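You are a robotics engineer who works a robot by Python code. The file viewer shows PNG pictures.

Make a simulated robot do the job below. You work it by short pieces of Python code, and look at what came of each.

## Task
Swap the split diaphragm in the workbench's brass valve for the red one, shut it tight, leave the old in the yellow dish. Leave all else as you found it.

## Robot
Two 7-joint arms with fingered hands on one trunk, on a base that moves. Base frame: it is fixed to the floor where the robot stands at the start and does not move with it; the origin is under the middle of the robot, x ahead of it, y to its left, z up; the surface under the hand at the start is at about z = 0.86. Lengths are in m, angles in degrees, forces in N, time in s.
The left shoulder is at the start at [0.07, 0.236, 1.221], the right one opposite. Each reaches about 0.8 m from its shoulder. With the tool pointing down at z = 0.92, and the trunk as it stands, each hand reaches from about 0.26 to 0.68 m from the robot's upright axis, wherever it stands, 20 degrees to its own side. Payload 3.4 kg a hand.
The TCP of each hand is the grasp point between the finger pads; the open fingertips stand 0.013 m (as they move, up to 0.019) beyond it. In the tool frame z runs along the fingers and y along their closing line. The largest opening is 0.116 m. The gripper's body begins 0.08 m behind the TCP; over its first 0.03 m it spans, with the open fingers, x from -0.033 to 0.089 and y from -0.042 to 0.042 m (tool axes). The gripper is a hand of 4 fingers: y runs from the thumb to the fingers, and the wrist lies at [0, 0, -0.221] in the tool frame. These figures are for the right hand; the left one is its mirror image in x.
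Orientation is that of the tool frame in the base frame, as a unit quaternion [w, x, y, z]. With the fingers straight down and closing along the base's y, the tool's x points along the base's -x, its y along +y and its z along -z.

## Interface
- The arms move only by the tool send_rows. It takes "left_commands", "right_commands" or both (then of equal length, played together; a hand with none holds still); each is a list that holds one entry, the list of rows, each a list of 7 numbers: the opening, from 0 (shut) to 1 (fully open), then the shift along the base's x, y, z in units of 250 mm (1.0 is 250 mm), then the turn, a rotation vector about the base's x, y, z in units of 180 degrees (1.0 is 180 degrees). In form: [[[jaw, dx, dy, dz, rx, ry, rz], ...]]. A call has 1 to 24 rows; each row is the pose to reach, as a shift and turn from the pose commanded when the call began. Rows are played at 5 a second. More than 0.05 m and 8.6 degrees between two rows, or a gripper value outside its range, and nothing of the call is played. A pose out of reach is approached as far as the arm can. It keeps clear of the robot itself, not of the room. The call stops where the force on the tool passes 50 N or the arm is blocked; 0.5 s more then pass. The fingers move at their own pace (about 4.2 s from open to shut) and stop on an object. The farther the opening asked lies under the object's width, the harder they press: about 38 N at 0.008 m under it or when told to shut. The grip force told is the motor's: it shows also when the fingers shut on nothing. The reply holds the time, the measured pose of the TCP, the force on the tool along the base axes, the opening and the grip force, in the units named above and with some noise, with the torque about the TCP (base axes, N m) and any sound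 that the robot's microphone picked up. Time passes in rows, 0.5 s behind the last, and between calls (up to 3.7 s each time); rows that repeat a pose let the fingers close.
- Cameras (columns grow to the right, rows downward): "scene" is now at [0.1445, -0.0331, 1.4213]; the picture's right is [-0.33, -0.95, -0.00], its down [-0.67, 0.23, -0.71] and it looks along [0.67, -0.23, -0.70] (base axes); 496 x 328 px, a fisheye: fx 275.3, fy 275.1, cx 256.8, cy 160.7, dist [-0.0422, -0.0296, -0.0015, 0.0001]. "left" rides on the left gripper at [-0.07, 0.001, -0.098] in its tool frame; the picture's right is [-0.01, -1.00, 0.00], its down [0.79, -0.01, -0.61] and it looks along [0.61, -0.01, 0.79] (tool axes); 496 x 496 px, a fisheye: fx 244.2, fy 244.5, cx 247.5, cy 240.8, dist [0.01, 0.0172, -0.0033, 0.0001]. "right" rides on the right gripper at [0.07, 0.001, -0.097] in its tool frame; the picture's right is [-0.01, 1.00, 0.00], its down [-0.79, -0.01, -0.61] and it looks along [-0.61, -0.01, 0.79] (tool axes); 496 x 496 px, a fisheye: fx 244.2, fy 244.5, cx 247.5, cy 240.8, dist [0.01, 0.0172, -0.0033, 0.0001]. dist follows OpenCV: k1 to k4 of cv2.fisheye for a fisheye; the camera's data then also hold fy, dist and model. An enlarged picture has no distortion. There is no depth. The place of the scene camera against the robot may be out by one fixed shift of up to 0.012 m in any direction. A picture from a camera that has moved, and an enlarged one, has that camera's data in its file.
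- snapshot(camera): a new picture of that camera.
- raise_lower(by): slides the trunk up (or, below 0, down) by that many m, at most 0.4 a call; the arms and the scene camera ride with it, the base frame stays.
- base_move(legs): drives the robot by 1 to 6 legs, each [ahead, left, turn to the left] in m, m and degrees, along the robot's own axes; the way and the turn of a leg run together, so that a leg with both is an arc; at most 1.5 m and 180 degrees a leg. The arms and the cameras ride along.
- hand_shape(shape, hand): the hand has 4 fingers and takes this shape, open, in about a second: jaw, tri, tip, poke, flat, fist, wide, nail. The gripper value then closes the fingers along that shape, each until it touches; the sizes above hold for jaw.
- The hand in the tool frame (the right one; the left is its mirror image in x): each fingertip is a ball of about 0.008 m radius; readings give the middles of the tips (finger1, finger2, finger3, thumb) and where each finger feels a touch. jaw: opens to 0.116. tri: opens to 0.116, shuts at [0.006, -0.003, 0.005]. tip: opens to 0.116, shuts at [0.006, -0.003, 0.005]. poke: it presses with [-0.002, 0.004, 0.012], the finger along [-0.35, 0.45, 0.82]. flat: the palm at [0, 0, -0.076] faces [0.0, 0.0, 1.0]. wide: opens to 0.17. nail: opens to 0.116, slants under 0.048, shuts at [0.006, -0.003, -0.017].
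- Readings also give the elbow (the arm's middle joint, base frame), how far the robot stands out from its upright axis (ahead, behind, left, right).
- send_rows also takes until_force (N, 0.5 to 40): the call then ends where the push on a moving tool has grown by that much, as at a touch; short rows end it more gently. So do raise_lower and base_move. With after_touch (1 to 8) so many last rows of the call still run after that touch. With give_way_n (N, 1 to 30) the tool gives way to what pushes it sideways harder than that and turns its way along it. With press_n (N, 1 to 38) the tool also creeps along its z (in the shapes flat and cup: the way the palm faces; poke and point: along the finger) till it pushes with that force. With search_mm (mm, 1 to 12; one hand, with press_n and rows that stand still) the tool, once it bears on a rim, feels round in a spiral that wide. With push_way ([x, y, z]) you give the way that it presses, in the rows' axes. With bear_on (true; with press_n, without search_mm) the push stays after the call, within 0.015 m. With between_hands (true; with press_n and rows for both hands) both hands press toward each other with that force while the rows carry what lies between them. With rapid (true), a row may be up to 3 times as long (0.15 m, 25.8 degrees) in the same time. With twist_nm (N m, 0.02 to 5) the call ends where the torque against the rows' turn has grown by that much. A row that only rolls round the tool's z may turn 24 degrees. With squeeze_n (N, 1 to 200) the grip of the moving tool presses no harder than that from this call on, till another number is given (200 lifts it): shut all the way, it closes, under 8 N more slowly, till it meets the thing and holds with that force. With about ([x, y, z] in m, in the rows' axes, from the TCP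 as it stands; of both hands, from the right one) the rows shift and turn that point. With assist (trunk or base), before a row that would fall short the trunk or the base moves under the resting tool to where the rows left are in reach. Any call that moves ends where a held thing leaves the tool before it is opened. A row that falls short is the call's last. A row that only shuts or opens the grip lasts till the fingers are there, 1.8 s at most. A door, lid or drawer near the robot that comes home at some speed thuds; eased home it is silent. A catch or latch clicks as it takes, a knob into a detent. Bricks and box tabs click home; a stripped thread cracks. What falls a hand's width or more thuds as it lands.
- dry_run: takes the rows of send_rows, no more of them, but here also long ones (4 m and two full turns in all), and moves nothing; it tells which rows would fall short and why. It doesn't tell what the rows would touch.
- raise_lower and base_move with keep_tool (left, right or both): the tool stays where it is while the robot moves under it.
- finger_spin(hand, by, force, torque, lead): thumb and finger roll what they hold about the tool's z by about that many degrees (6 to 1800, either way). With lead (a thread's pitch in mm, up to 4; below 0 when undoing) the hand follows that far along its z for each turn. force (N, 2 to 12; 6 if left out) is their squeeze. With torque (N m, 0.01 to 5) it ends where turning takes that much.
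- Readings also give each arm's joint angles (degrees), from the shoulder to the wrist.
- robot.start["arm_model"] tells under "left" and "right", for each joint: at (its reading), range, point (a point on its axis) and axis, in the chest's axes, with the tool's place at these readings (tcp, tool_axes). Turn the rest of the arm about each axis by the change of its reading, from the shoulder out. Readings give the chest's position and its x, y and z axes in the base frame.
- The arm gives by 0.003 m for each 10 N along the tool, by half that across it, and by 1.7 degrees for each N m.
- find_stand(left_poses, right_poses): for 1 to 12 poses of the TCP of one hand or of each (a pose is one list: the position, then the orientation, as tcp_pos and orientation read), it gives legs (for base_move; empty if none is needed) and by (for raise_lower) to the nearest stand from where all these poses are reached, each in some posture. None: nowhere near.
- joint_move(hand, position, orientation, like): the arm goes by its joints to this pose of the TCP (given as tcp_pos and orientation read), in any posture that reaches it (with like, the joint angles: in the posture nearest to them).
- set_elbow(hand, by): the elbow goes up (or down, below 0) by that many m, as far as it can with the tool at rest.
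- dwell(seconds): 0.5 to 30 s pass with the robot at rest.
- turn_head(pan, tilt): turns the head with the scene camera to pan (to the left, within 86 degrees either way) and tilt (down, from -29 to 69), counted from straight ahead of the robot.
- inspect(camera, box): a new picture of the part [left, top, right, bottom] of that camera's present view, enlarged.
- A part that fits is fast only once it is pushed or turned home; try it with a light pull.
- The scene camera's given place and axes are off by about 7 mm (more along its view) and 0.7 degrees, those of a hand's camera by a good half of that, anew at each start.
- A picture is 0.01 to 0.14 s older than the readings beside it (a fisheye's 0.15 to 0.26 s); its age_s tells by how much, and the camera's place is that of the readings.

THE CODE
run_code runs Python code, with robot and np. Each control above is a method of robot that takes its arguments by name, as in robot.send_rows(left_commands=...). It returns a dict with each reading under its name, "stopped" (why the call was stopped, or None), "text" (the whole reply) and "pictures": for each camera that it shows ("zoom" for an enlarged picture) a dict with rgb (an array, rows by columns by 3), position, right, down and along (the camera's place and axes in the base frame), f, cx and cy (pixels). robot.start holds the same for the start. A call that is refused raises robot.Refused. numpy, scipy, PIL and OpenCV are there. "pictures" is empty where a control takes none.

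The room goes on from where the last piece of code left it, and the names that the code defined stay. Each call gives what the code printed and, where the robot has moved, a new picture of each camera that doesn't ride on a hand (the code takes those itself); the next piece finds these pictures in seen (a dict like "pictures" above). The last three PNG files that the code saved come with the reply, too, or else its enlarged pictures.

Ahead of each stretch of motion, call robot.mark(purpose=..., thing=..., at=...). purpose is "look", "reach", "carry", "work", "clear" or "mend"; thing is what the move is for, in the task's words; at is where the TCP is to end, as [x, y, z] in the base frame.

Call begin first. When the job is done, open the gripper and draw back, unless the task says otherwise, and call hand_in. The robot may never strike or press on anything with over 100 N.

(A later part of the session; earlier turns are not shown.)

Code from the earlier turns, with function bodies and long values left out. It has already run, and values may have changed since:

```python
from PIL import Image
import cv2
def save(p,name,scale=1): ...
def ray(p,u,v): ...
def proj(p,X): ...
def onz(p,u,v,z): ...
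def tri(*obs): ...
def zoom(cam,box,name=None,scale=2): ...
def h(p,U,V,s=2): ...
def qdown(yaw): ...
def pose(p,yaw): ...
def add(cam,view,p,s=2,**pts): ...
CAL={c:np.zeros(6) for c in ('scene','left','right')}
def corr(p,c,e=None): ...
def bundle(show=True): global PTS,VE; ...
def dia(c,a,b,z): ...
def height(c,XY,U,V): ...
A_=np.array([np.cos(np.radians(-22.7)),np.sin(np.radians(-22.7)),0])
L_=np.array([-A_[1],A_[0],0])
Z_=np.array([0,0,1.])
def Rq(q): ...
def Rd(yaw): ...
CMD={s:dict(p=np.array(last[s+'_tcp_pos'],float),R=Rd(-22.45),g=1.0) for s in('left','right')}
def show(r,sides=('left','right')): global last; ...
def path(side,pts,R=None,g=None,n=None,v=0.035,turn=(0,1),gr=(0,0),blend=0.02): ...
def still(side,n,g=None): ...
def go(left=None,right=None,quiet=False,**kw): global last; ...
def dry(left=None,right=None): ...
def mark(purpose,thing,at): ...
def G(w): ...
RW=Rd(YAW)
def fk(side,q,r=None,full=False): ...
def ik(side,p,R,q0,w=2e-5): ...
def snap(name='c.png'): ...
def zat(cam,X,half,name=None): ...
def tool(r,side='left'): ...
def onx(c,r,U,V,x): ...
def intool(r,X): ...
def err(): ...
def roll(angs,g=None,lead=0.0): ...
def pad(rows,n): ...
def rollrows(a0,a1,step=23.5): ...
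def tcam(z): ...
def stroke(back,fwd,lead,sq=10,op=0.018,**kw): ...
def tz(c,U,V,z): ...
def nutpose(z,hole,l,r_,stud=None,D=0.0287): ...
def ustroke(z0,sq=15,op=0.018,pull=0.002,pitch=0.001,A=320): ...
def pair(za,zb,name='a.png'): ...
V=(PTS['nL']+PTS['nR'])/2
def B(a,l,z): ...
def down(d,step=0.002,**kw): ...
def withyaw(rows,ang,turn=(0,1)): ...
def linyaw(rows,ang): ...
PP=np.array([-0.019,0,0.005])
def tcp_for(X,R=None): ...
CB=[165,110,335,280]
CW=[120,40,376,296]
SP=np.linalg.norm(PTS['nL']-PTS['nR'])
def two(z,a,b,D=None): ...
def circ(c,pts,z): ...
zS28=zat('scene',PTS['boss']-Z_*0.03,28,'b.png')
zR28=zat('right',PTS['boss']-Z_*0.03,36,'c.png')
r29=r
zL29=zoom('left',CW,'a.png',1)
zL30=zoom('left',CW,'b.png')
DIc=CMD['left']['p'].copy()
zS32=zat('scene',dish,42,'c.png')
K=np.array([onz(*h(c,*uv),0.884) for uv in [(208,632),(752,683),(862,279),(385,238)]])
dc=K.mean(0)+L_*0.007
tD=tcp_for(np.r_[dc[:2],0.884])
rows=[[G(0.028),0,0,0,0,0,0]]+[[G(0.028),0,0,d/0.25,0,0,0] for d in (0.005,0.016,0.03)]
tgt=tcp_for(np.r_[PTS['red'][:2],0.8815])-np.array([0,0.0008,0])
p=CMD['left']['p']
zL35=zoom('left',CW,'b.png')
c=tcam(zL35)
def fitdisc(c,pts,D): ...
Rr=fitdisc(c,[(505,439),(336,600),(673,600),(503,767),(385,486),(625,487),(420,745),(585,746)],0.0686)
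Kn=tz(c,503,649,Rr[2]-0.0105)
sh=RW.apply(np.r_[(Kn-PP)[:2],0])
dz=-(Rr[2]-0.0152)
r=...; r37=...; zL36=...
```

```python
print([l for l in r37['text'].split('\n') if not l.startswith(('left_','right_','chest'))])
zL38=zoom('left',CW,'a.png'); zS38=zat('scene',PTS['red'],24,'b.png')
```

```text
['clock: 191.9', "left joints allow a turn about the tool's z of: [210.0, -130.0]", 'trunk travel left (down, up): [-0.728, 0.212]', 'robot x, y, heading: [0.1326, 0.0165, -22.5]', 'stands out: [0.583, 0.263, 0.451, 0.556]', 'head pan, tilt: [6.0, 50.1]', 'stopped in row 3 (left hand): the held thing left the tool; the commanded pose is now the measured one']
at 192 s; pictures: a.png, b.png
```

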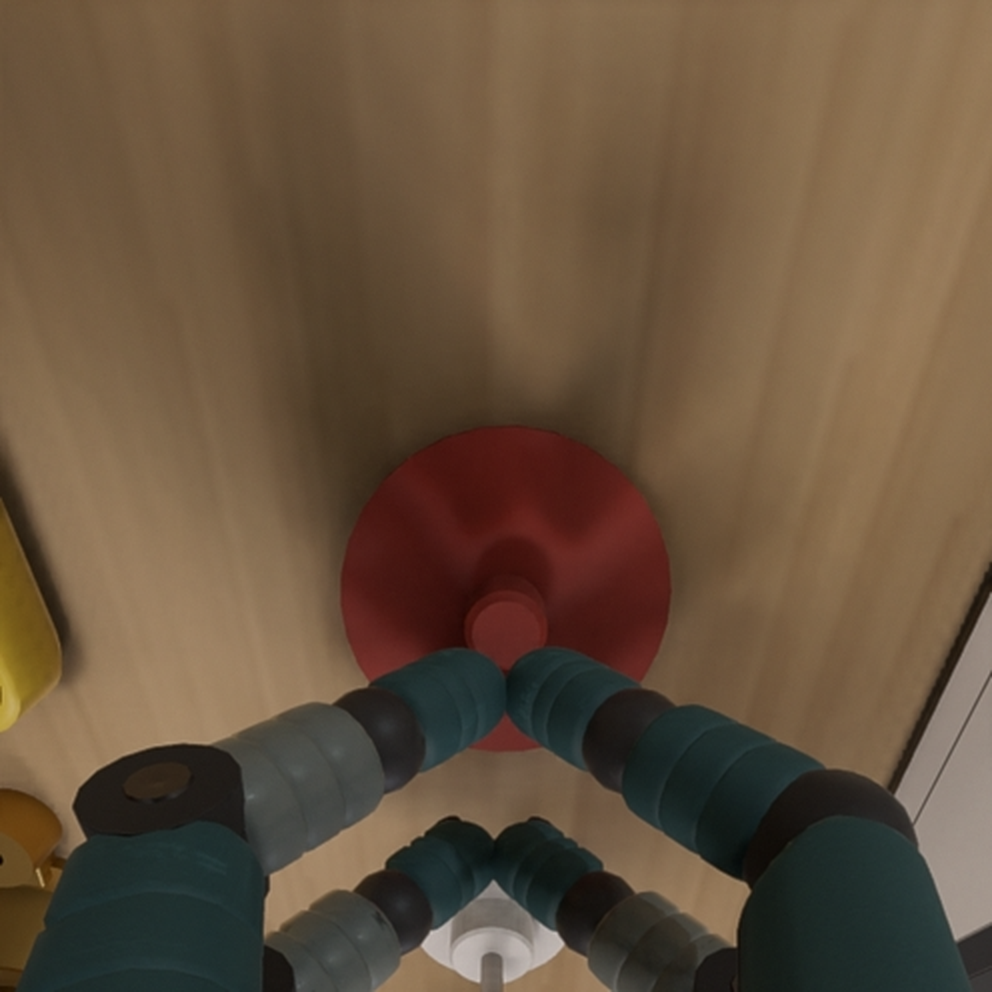

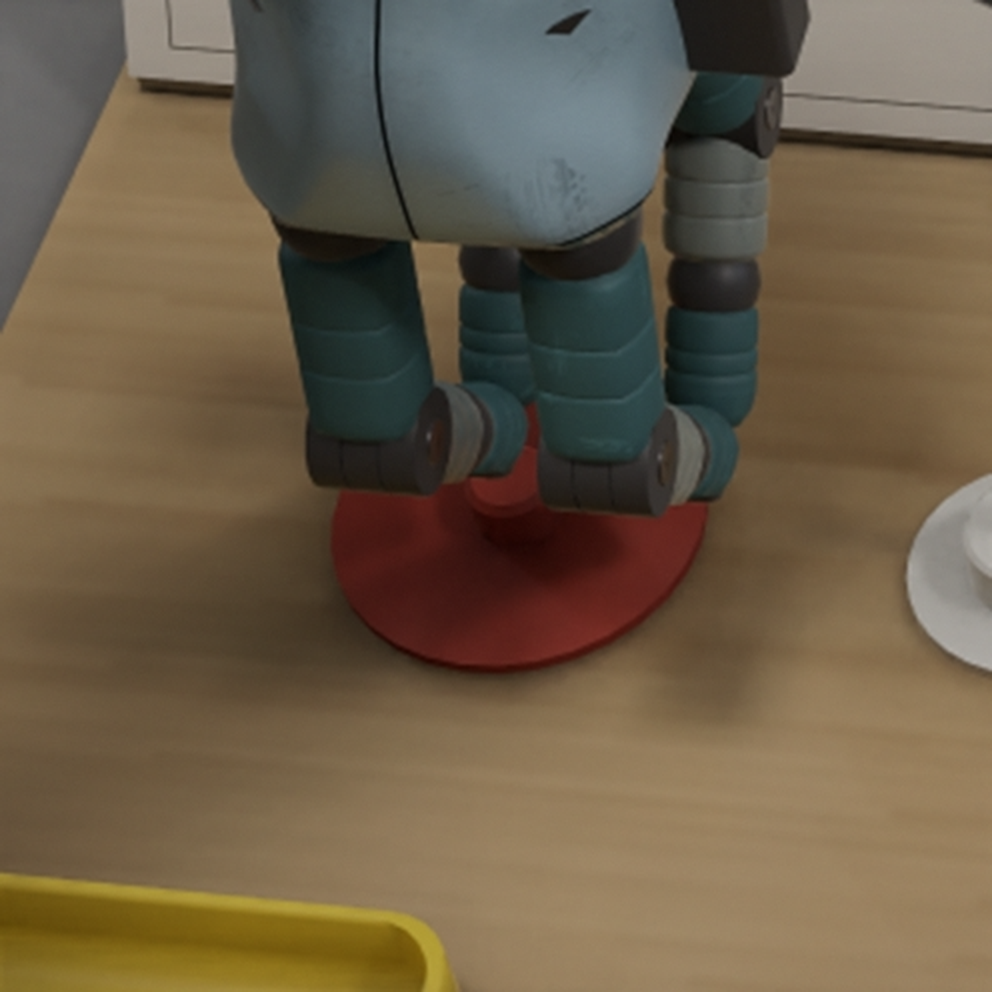

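```python
mark('mend','red diaphragm',CMD['left']['p']-Z_*0.027)
r=go(left=path('left',[CMD['left']['p']-Z_*0.011+A_*0.001],n=5,g=G(0.027))); r39=r
zL39=zoom('left',CW,'a.png')
```

```text
clock: 193.4
left_tcp_pos: [0.7036, -0.0061, 0.8994]
left_orientation: [0.0, -0.554, 0.832, 0.004]
left_force: [0.2, -0.3, 0.1]
left_moment: [0.02, 0.02, -0.01]
left_opening: 0.0274
left_finger_force: 0.1
left_fingertips: [[-0.0182, 0.0224, 0.0044], [0.0189, 0.0213, 0.005], [0.0192, -0.0222, 0.0046], [-0.0172, -0.0203, 0.0048]]
left_joint angles: [74.8, 37.9, -85.5, 81.8, -101.2, 83.7, 43.8]
left joints allow a turn about the tool's z of: [210.0, -130.0]
trunk travel left (down, up): [-0.728, 0.212]
STOPPED: None
left cmd [ 0.7032 -0.0062  0.9003] meas-cmd [ 0.0004  0.0001 -0.0009]
at 193 s; pictures: scene, a.png
```

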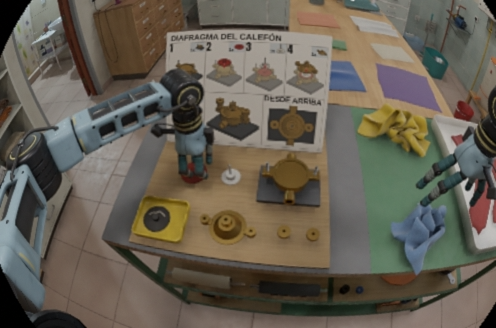

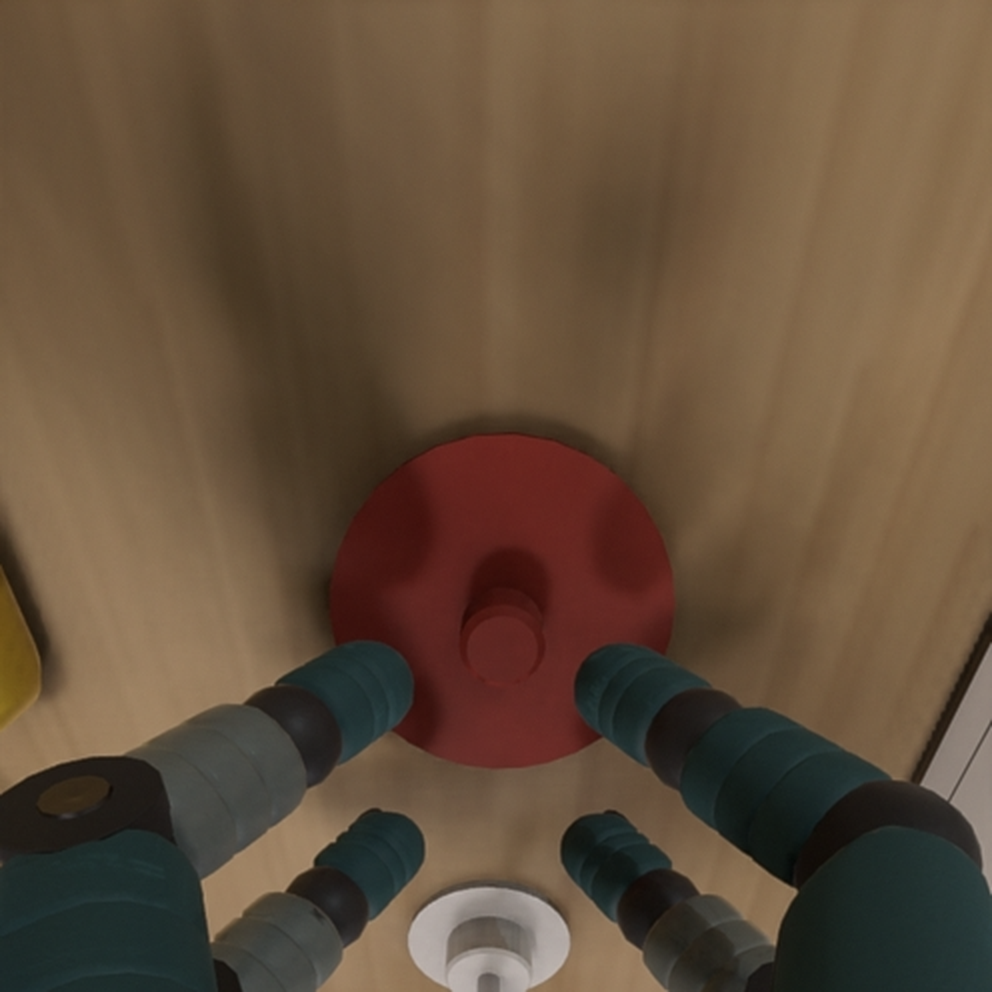

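```python
def redfit(z,D=0.0686):
    im=z['rgb'].astype(float); m=((im[...,0]>1.9*im[...,1])&(im[...,0]>45)).astype(np.uint8)
    m=cv2.morphologyEx(m,cv2.MORPH_OPEN,np.ones((3,3),np.uint8)); cs,_=cv2.findContours(m,cv2.RETR_EXTERNAL,cv2.CHAIN_APPROX_NONE)
    P=np.vstack([k[:,0] for k in cs if len(k)>40]).astype(float); c=tcam(z)
    Q=np.array([tz(c,2*u+.5,2*v+.5,0)[:2] for u,v in P]); best=None; rng=np.random.default_rng(0)
    def cf(Q):
        s=np.linalg.lstsq(np.c_[2*Q,np.ones(len(Q))],(Q**2).sum(1),rcond=None)[0]; return s[:2],np.sqrt(s[2]+s[:2]@s[:2])
    for _ in range(300):
        C,R=cf(Q[rng.choice(len(Q),3,replace=False)]); i=abs(np.linalg.norm(Q-C,axis=1)-R)<0.0004
        if best is None or i.sum()>best.sum(): best=i
    C,R=cf(Q[best]); k=D/(2*R+0.0003); o=c['position']; return o+(np.r_[C,0]-o)*k
print(redfit(zL35),redfit(zL36)); Rr=redfit(zL39); Kn=tz(tcam(zL39),502,649,Rr[2]-0.0105); print(Rr,Kn)
sh=RW.apply(np.r_[(Kn-np.array([-0.0185,0.0005,0]))[:2],0]); dz=-(Rr[2]-0.0130); print(sh,dz)
t=CMD['left']['p']+sh+Z_*dz
r=go(left=path('left',[t+Z_*0.006,t],n=7,blend=0.003,g=G(0.024)),until_force=2.0)
r=go(left=still('left',3,0),squeeze_n=6); r40=r; zL40=zoom('left',CW,'a.png'); print(redfit(zL40))
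```

```text
[-0.0182 -0.0021  0.0301] [-0.0194 -0.0019  0.013 ]
[-0.0194 -0.0018  0.0276] [-0.0192 -0.0018  0.0171]
[ 0.0024 -0.0002  0.    ] -0.014550008765001675
clock: 195.7
left_tcp_pos: [0.7061, -0.0063, 0.8861]
left_orientation: [0.001, -0.554, 0.832, 0.003]
left_force: [0.5, 0.2, 0.6]
left_moment: [0.01, -0.05, -0.04]
left_opening: 0.0246
left_finger_force: 0.0
left_fingertips: [[-0.0191, 0.019, 0.004], [0.0196, 0.0209, 0.0044], [0.0196, -0.02, 0.0035], [-0.0179, -0.0199, 0.0047]]
left_touch: [-, -, -, [-0.0191, -0.0223, 0.0147]]
left_joint angles: [73.7, 37.2, -86.0, 80.2, -101.9, 82.2, 43.1]
left joints allow a turn about the tool's z of: [210.0, -130.0]
trunk travel left (down, up): [-0.728, 0.212]
stopped in row 7 (left hand): the force on the tool changed by as much as was asked; the commanded pose now lies on the row's line, as far along as the tool got
STOPPED: stopped in row 7 (left hand): the force on the tool changed by as much as was asked; the commanded pose now lies on the row's line, as far along as the tool got
left cmd [ 0.7061 -0.0063  0.8861] meas-cmd [0. 0. 0.]
clock: 197.8
left_tcp_pos: [0.7058, -0.0068, 0.886]
left_orientation: [0.0, -0.554, 0.832, 0.004]
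left_force: [0.5, 0.7, 0.2]
left_mean force: [0.19, -0.01, 1.05]
left_moment: [-0.03, 0.02, 0.01]
left_opening: 0.0072
left_finger_force: 5.6
left_fingertips: [[-0.019, 0.0155, 0.004], [0.0194, 0.0069, 0.0038], [0.0185, -0.0053, 0.0058], [-0.0185, -0.0129, 0.0032]]
left_touch: [[-0.0189, 0.0081, 0.0047], -, -, [-0.0204, -0.0078, 0.0047]]
left_joint angles: [73.6, 37.2, -85.9, 80.2, -101.9, 82.2, 43.1]
left joints allow a turn about the tool's z of: [210.0, -130.0]
trunk travel left (down, up): [-0.728, 0.212]
STOPPED: None
left cmd [ 0.7061 -0.0063  0.8861] meas-cmd [-0.0003 -0.0005 -0.0001]
[-0.0193  0.0008  0.0139]
at 198 s; pictures: scene, a.png
```

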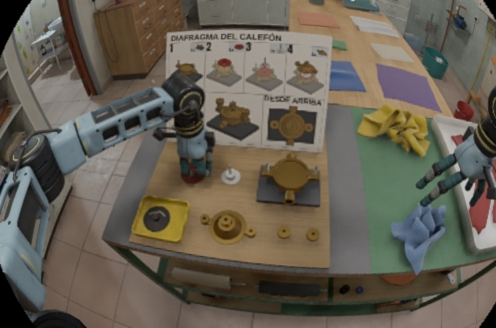

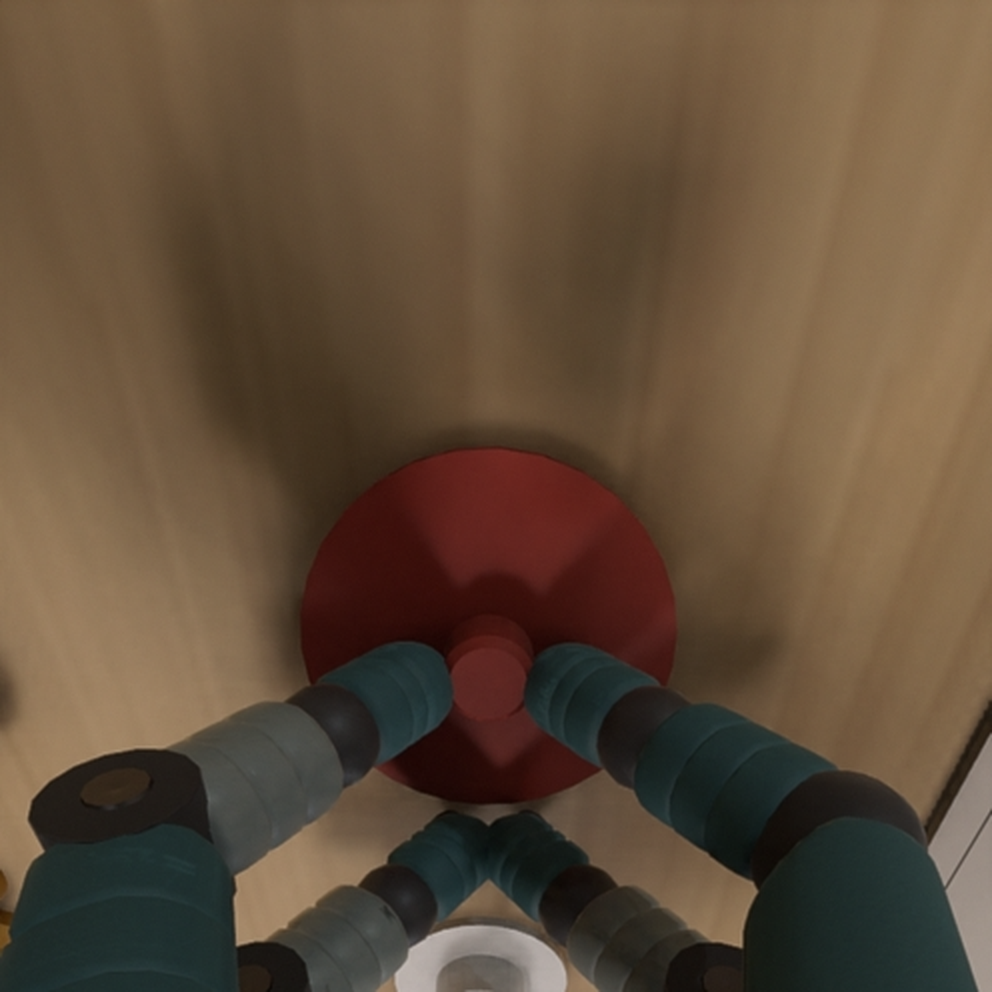

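```python
mark('carry','red diaphragm',DIc)
p=CMD['left']['p']; t=np.array([0.5972,-0.2158,0.974])
r=go(left=path('left',[np.r_[p[:2],1.005],np.r_[t[:2],1.005],t],blend=0.05,n=18)); r41=r
zL41=zoom('left',CW,'a.png'); print(redfit(zL41))
```

```text
clock: 202.6
left_tcp_pos: [0.5972, -0.2163, 0.9745]
left_orientation: [0.0, -0.554, 0.832, 0.004]
left_force: [-0.3, 0.5, -0.7]
left_moment: [0.01, -0.01, 0.0]
left_opening: 0.0071
left_finger_force: 6.2
left_fingertips: [[-0.019, 0.0155, 0.004], [0.0194, 0.0069, 0.0038], [0.0185, -0.0053, 0.0058], [-0.0185, -0.0129, 0.0032]]
left_touch: [[-0.0181, 0.0087, 0.0046], -, -, [-0.0198, -0.0071, 0.0041]]
left_joint angles: [83.2, 0.9, -84.2, 62.6, -98.6, 92.0, 61.0]
left joints allow a turn about the tool's z of: [230.0, -110.0]
trunk travel left (down, up): [-0.728, 0.212]
STOPPED: None
left cmd [ 0.5972 -0.2158  0.974 ] meas-cmd [ 0.     -0.0005  0.0005]
[-0.0194  0.0009  0.0144]
at 203 s; pictures: scene, a.png
```

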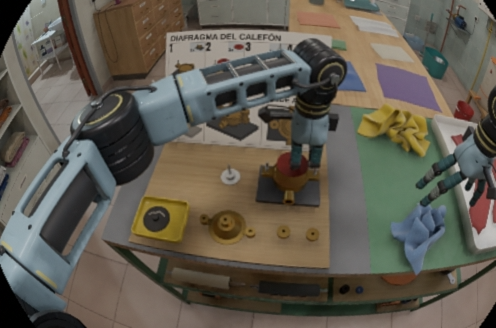

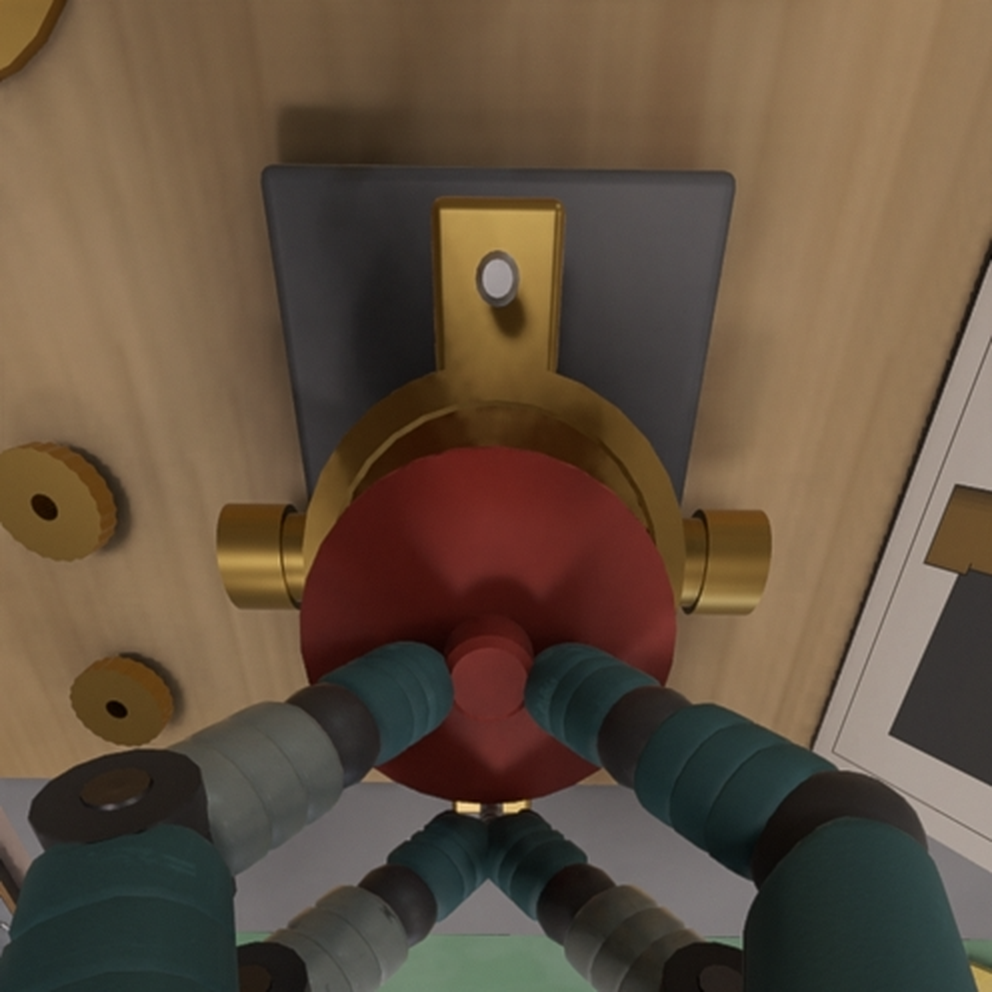

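```python
def vc(z,uv,ztcp):
    S=tz(tcam(z),*uv,ztcp-0.9578); return S+SP/2*np.array([1,np.radians(-0.2),0])
Cv=vc(zL41,(497.5,277),0.9742); Rr=redfit(zL41); print(Cv,Rr)
sh=RW.apply(np.r_[(Cv-Rr)[:2],0]); print(sh)
t=np.r_[(CMD['left']['p']+sh)[:2],0.9505]
r=go(left=path('left',[t+Z_*0.012,t],n=5),quiet=True,until_force=3); r42=r
zL42=zoom('left',[150,50,346,246],'a.png'); print(redfit(zL42))
```

```text
[-0.0214 -0.0001  0.0164] [-0.0194  0.0009  0.0144]
[0.0017 0.0015 0.    ]
left cmd [ 0.5989 -0.2143  0.9505] meas-cmd [-0.0001 -0.0009 -0.0008]
[-0.0197  0.0007  0.0137]
at 204 s; pictures: scene, a.png
```

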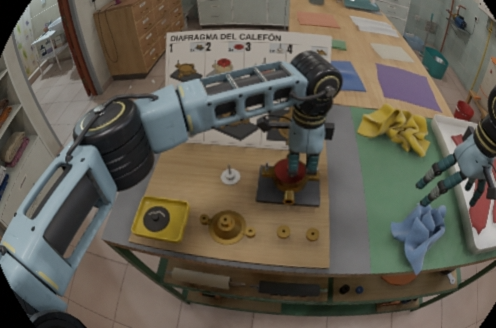

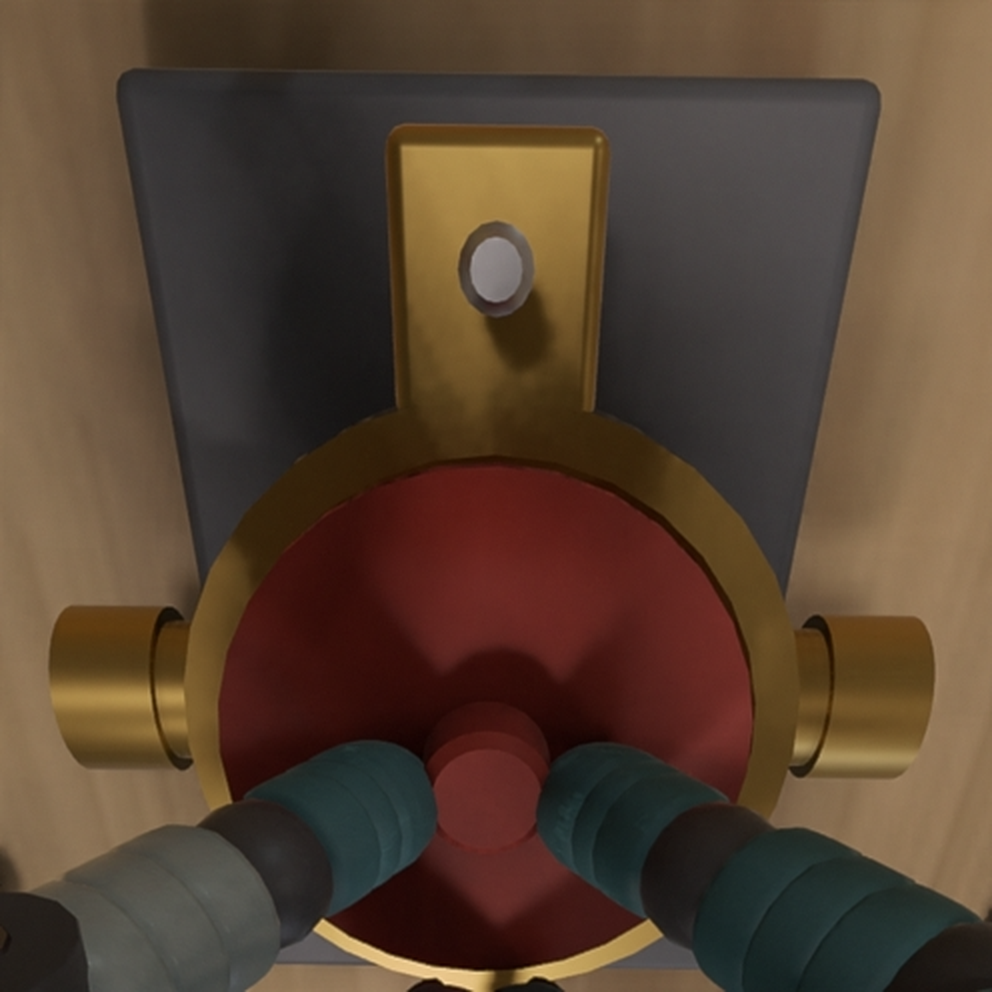

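```python
Cv=vc(zL42,(496,269.5),0.950); Rr=redfit(zL42); print(Cv,Rr,fitdisc(tcam(zL42),[(186,690),(799,700),(300,457),(680,457),(390,968),(590,970)],0.0822))
sh=RW.apply(np.r_[(Cv-Rr)[:2],0]); print(sh)
p=CMD['left']['p']; t=p+sh-Z_*0.0095
r=go(left=path('left',[p+sh-Z_*0.002,t],n=7,blend=0.001),until_force=3); r43=r
zL43=zoom('left',[150,60,346,256],'a.png'); print(redfit(zL43)); zR43=zat('right',PTS['boss']-Z_*0.03,36,'b.png')
```

```text
[-0.0181  0.0002 -0.0078] [-0.0197  0.0007  0.0137] [-0.0183 -0.0001  0.0198]
[-0.0002 -0.0017  0.    ]
clock: 206.3
left_tcp_pos: [0.5978, -0.2168, 0.9435]
left_orientation: [0.0, -0.554, 0.832, 0.004]
left_force: [-0.4, 0.1, -0.2]
left_moment: [0.0, 0.01, -0.01]
left_opening: 0.0082
left_finger_force: 5.7
left_fingertips: [[-0.0188, 0.0157, 0.0048], [0.0194, 0.0069, 0.0038], [0.0185, -0.0053, 0.0058], [-0.0173, -0.0116, 0.0027]]
left_touch: [[-0.0194, 0.0097, 0.0052], -, -, [-0.0206, -0.0066, 0.0054]]
left_joint angles: [80.5, 0.5, -86.0, 61.2, -100.2, 88.9, 60.2]
left joints allow a turn about the tool's z of: [230.0, -110.0]
trunk travel left (down, up): [-0.728, 0.212]
stopped in row 7 (left hand): the force on the tool changed by as much as was asked; the commanded pose now lies on the row's line, as far along as the tool got
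STOPPED: stopped in row 7 (left hand): the force on the tool changed by as much as was asked; the commanded pose now lies on the row's line, as far along as the tool got
left cmd [ 0.5978 -0.2168  0.9435] meas-cmd [0. 0. 0.]
[-0.0198  0.0004  0.0113]
at 206 s; pictures: scene, a.png, b.png
```

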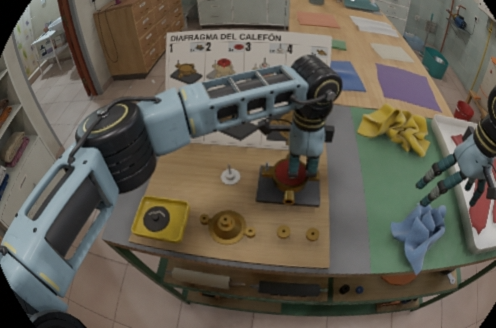

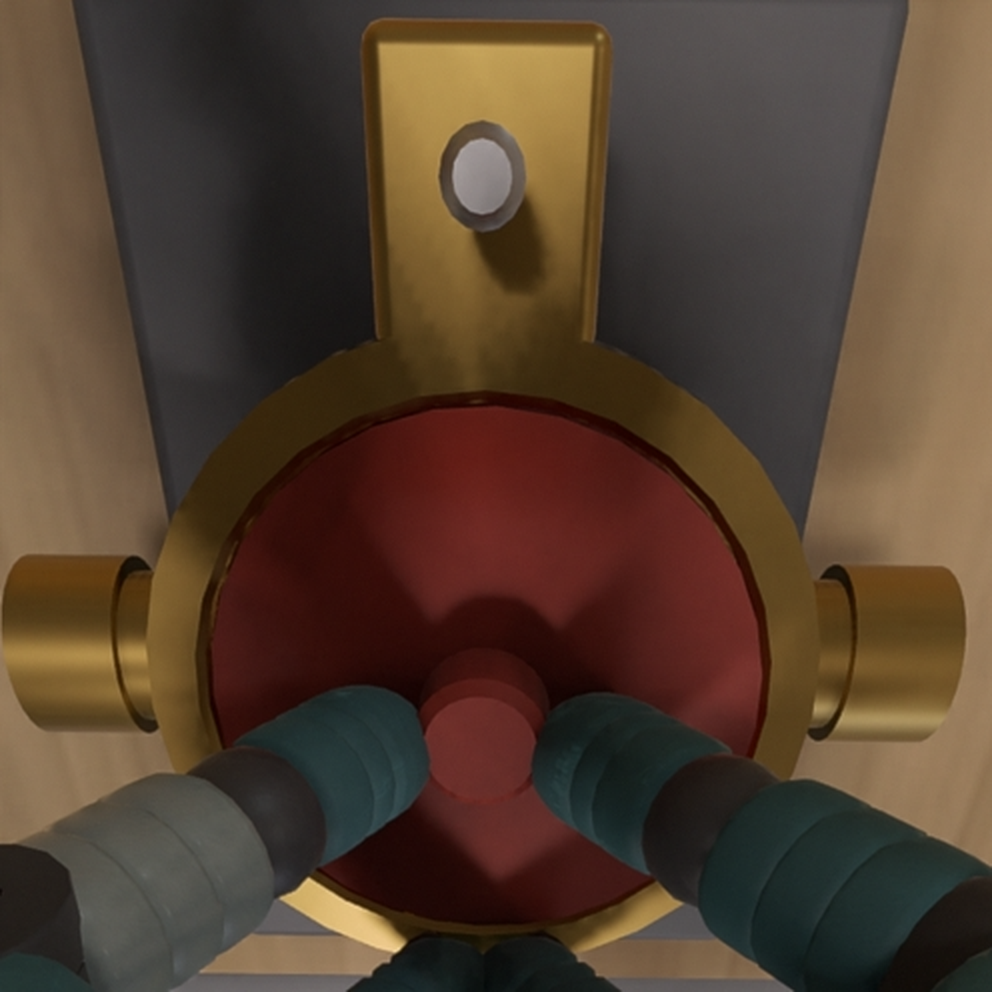

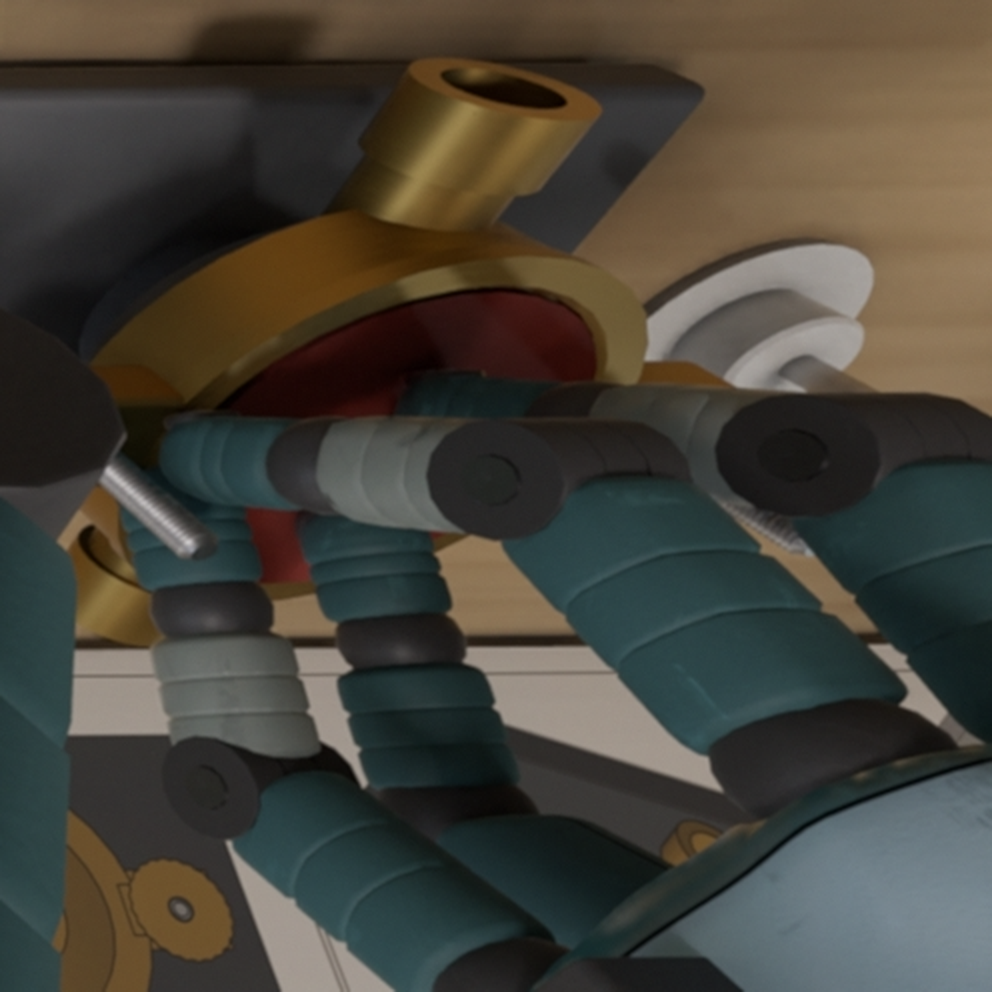

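```python
p=CMD['left']['p']
mark('clear','red diaphragm',p+Z_*0.03)
rows=[[G(0.028),0,0,0,0,0,0]]+[[G(0.03),0,0,d/0.25,0,0,0] for d in (0.005,0.016,0.03)]
r=go(left=rows,quiet=True); r44=r; zL44=zoom('left',CW,'a.png')
D_=fitdisc(tcam(zL29),[(2*264,2*241),(2*215,2*288),(2*312.5,2*290),(2*245,2*335)],0.0462); pp,R=tool(r29); Pl=pp+R.apply(D_); print(D_,Pl)
tgt=tcp_for(np.r_[Pl[:2],0.8805])
mark('reach','pin plate of the brass valve',tgt)
p=CMD['left']['p']
r=go(left=path('left',[np.r_[p[:2],0.995],np.r_[tgt[:2],0.995],tgt+Z_*0.014],blend=0.03,n=11,g=G(0.036)),quiet=True); r45=r
zL45=zoom('left',CB,'b.png'); zS45=zat('scene',PTS['boss']-Z_*0.03,28,'c.png'); zR45=zat('right',PTS['boss']-Z_*0.03,36)
```

```text
left cmd [ 0.5978 -0.2168  0.9735] meas-cmd [ 0.0017  0.0007 -0.0021]
[-0.0173 -0.0083  0.0559] [ 0.6739 -0.0746  0.8756]
left cmd [ 0.6666 -0.0921  0.8995] meas-cmd [0.0005 0.0004 0.0004]
at 211 s; pictures: scene, a.png, b.png, c.png
```

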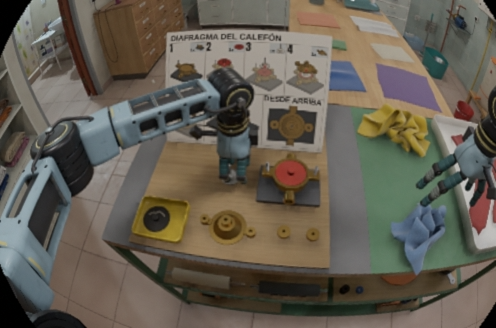

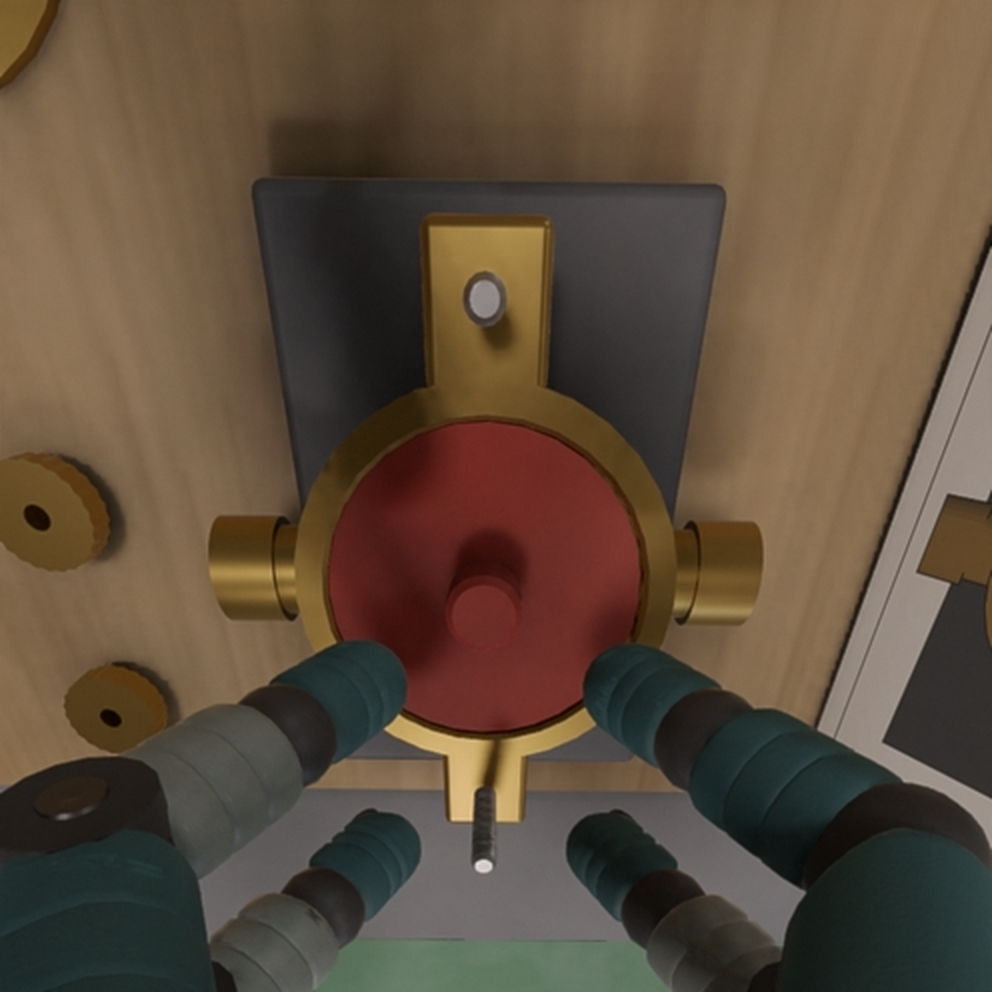

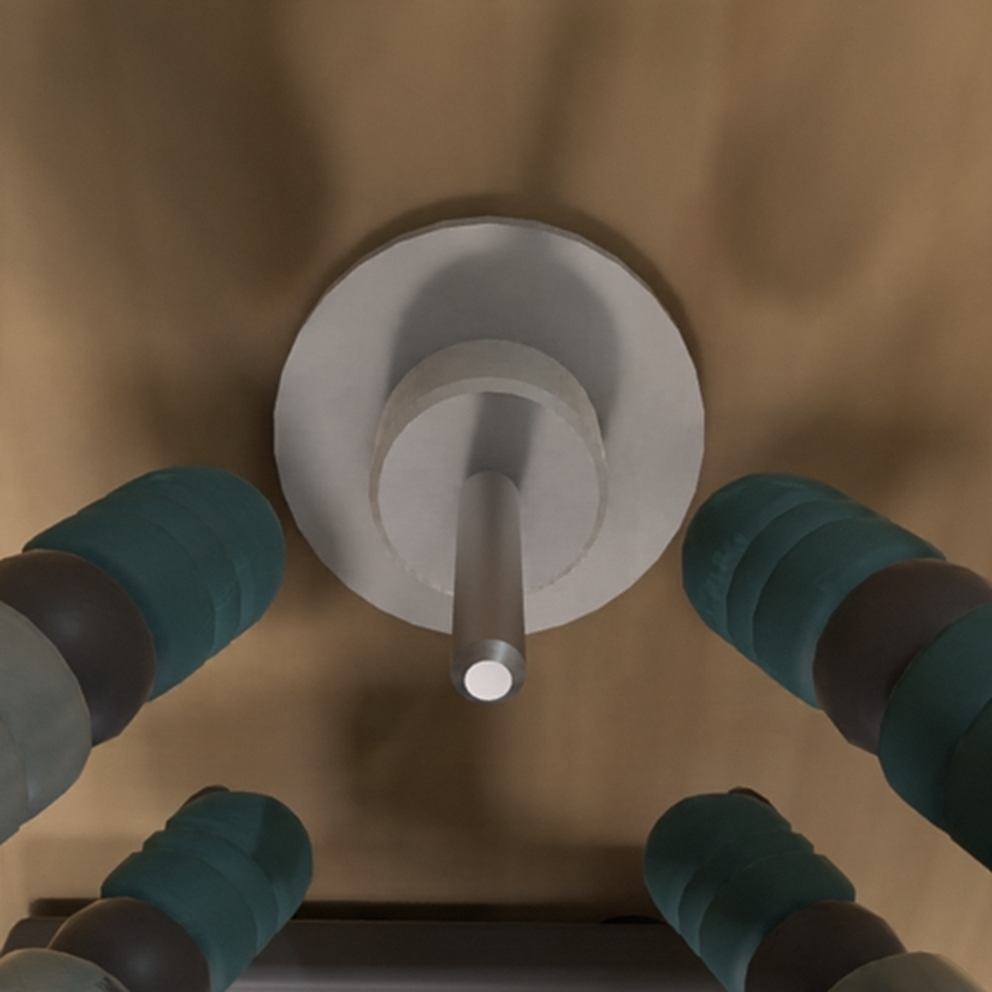

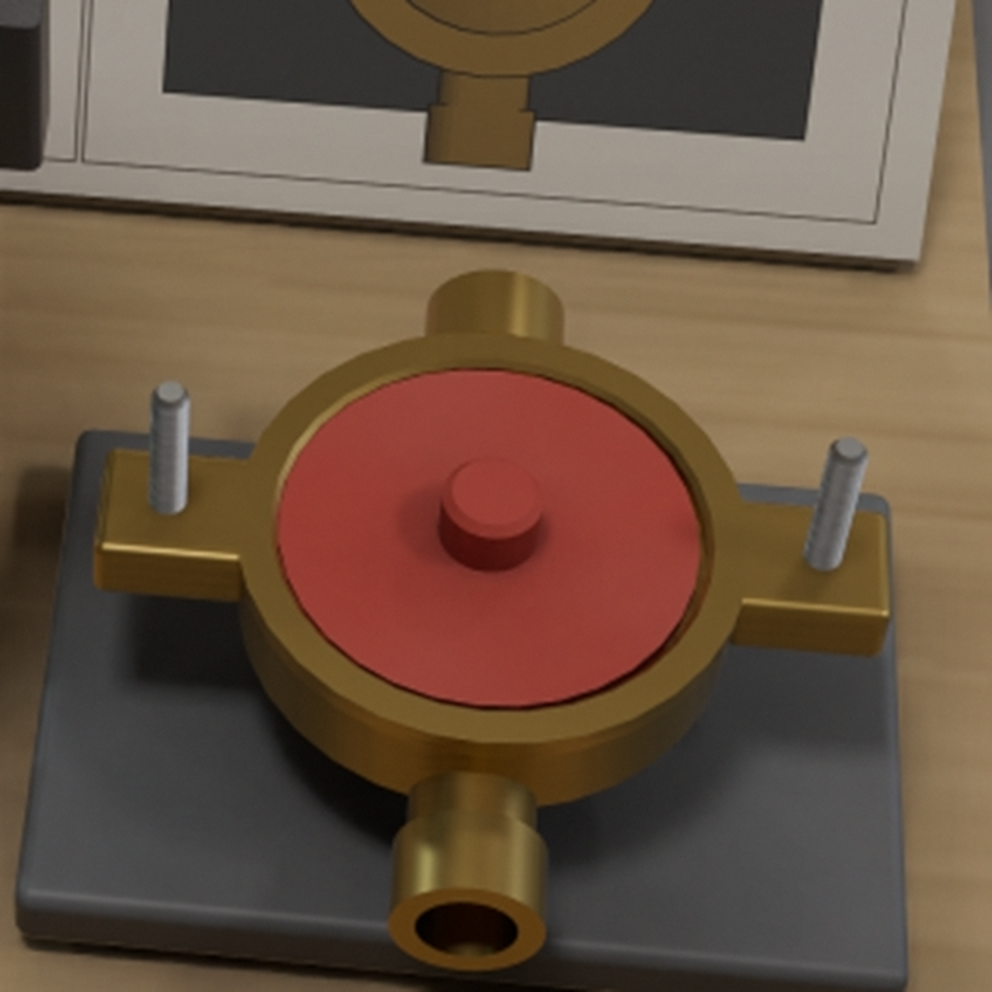

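```python
print(zR45['cx'],zR28['cx'],zR45['cy'],zR28['cy'])
Image.fromarray(np.hstack([zR28['rgb'][80:340,40:360],zR45['rgb'][80:340,40:360]])).resize((1920,780),Image.LANCZOS).save('a.png')
Image.fromarray(np.hstack([zS28['rgb'][150:390,110:390],zS45['rgb'][150:390,110:390]])).resize((1960,840),Image.LANCZOS).save('b.png')
Cv,an=two(zL44,(484.5,298),(483.5,865.5)); print('valve',Cv,an,'red',redfit(zL44),'knob',tz(tcam(zL44),483.5,615,Cv[2]+0.019))
D_=fitdisc(tcam(zL45),[(490,223),(274,425),(705,425),(440,630),(545,630),(330,292),(650,292)],0.0462); print(D_, height(tcam(zL45),D_,488,680), tz(tcam(zL45),488,680,D_[2]-0.0456))
```

```text
-622.2 -622.2 195.5 195.5
valve [-0.0191  0.0016  0.0137] -0.1743935977097509 red [-0.0194  0.0017  0.043 ] knob [-0.0196  0.0019  0.0327]
[-0.0177 -0.0012  0.0284] -0.01655622132381572 [-0.0182 -0.0007 -0.0172]
at 211 s; pictures: a.png, b.png
```

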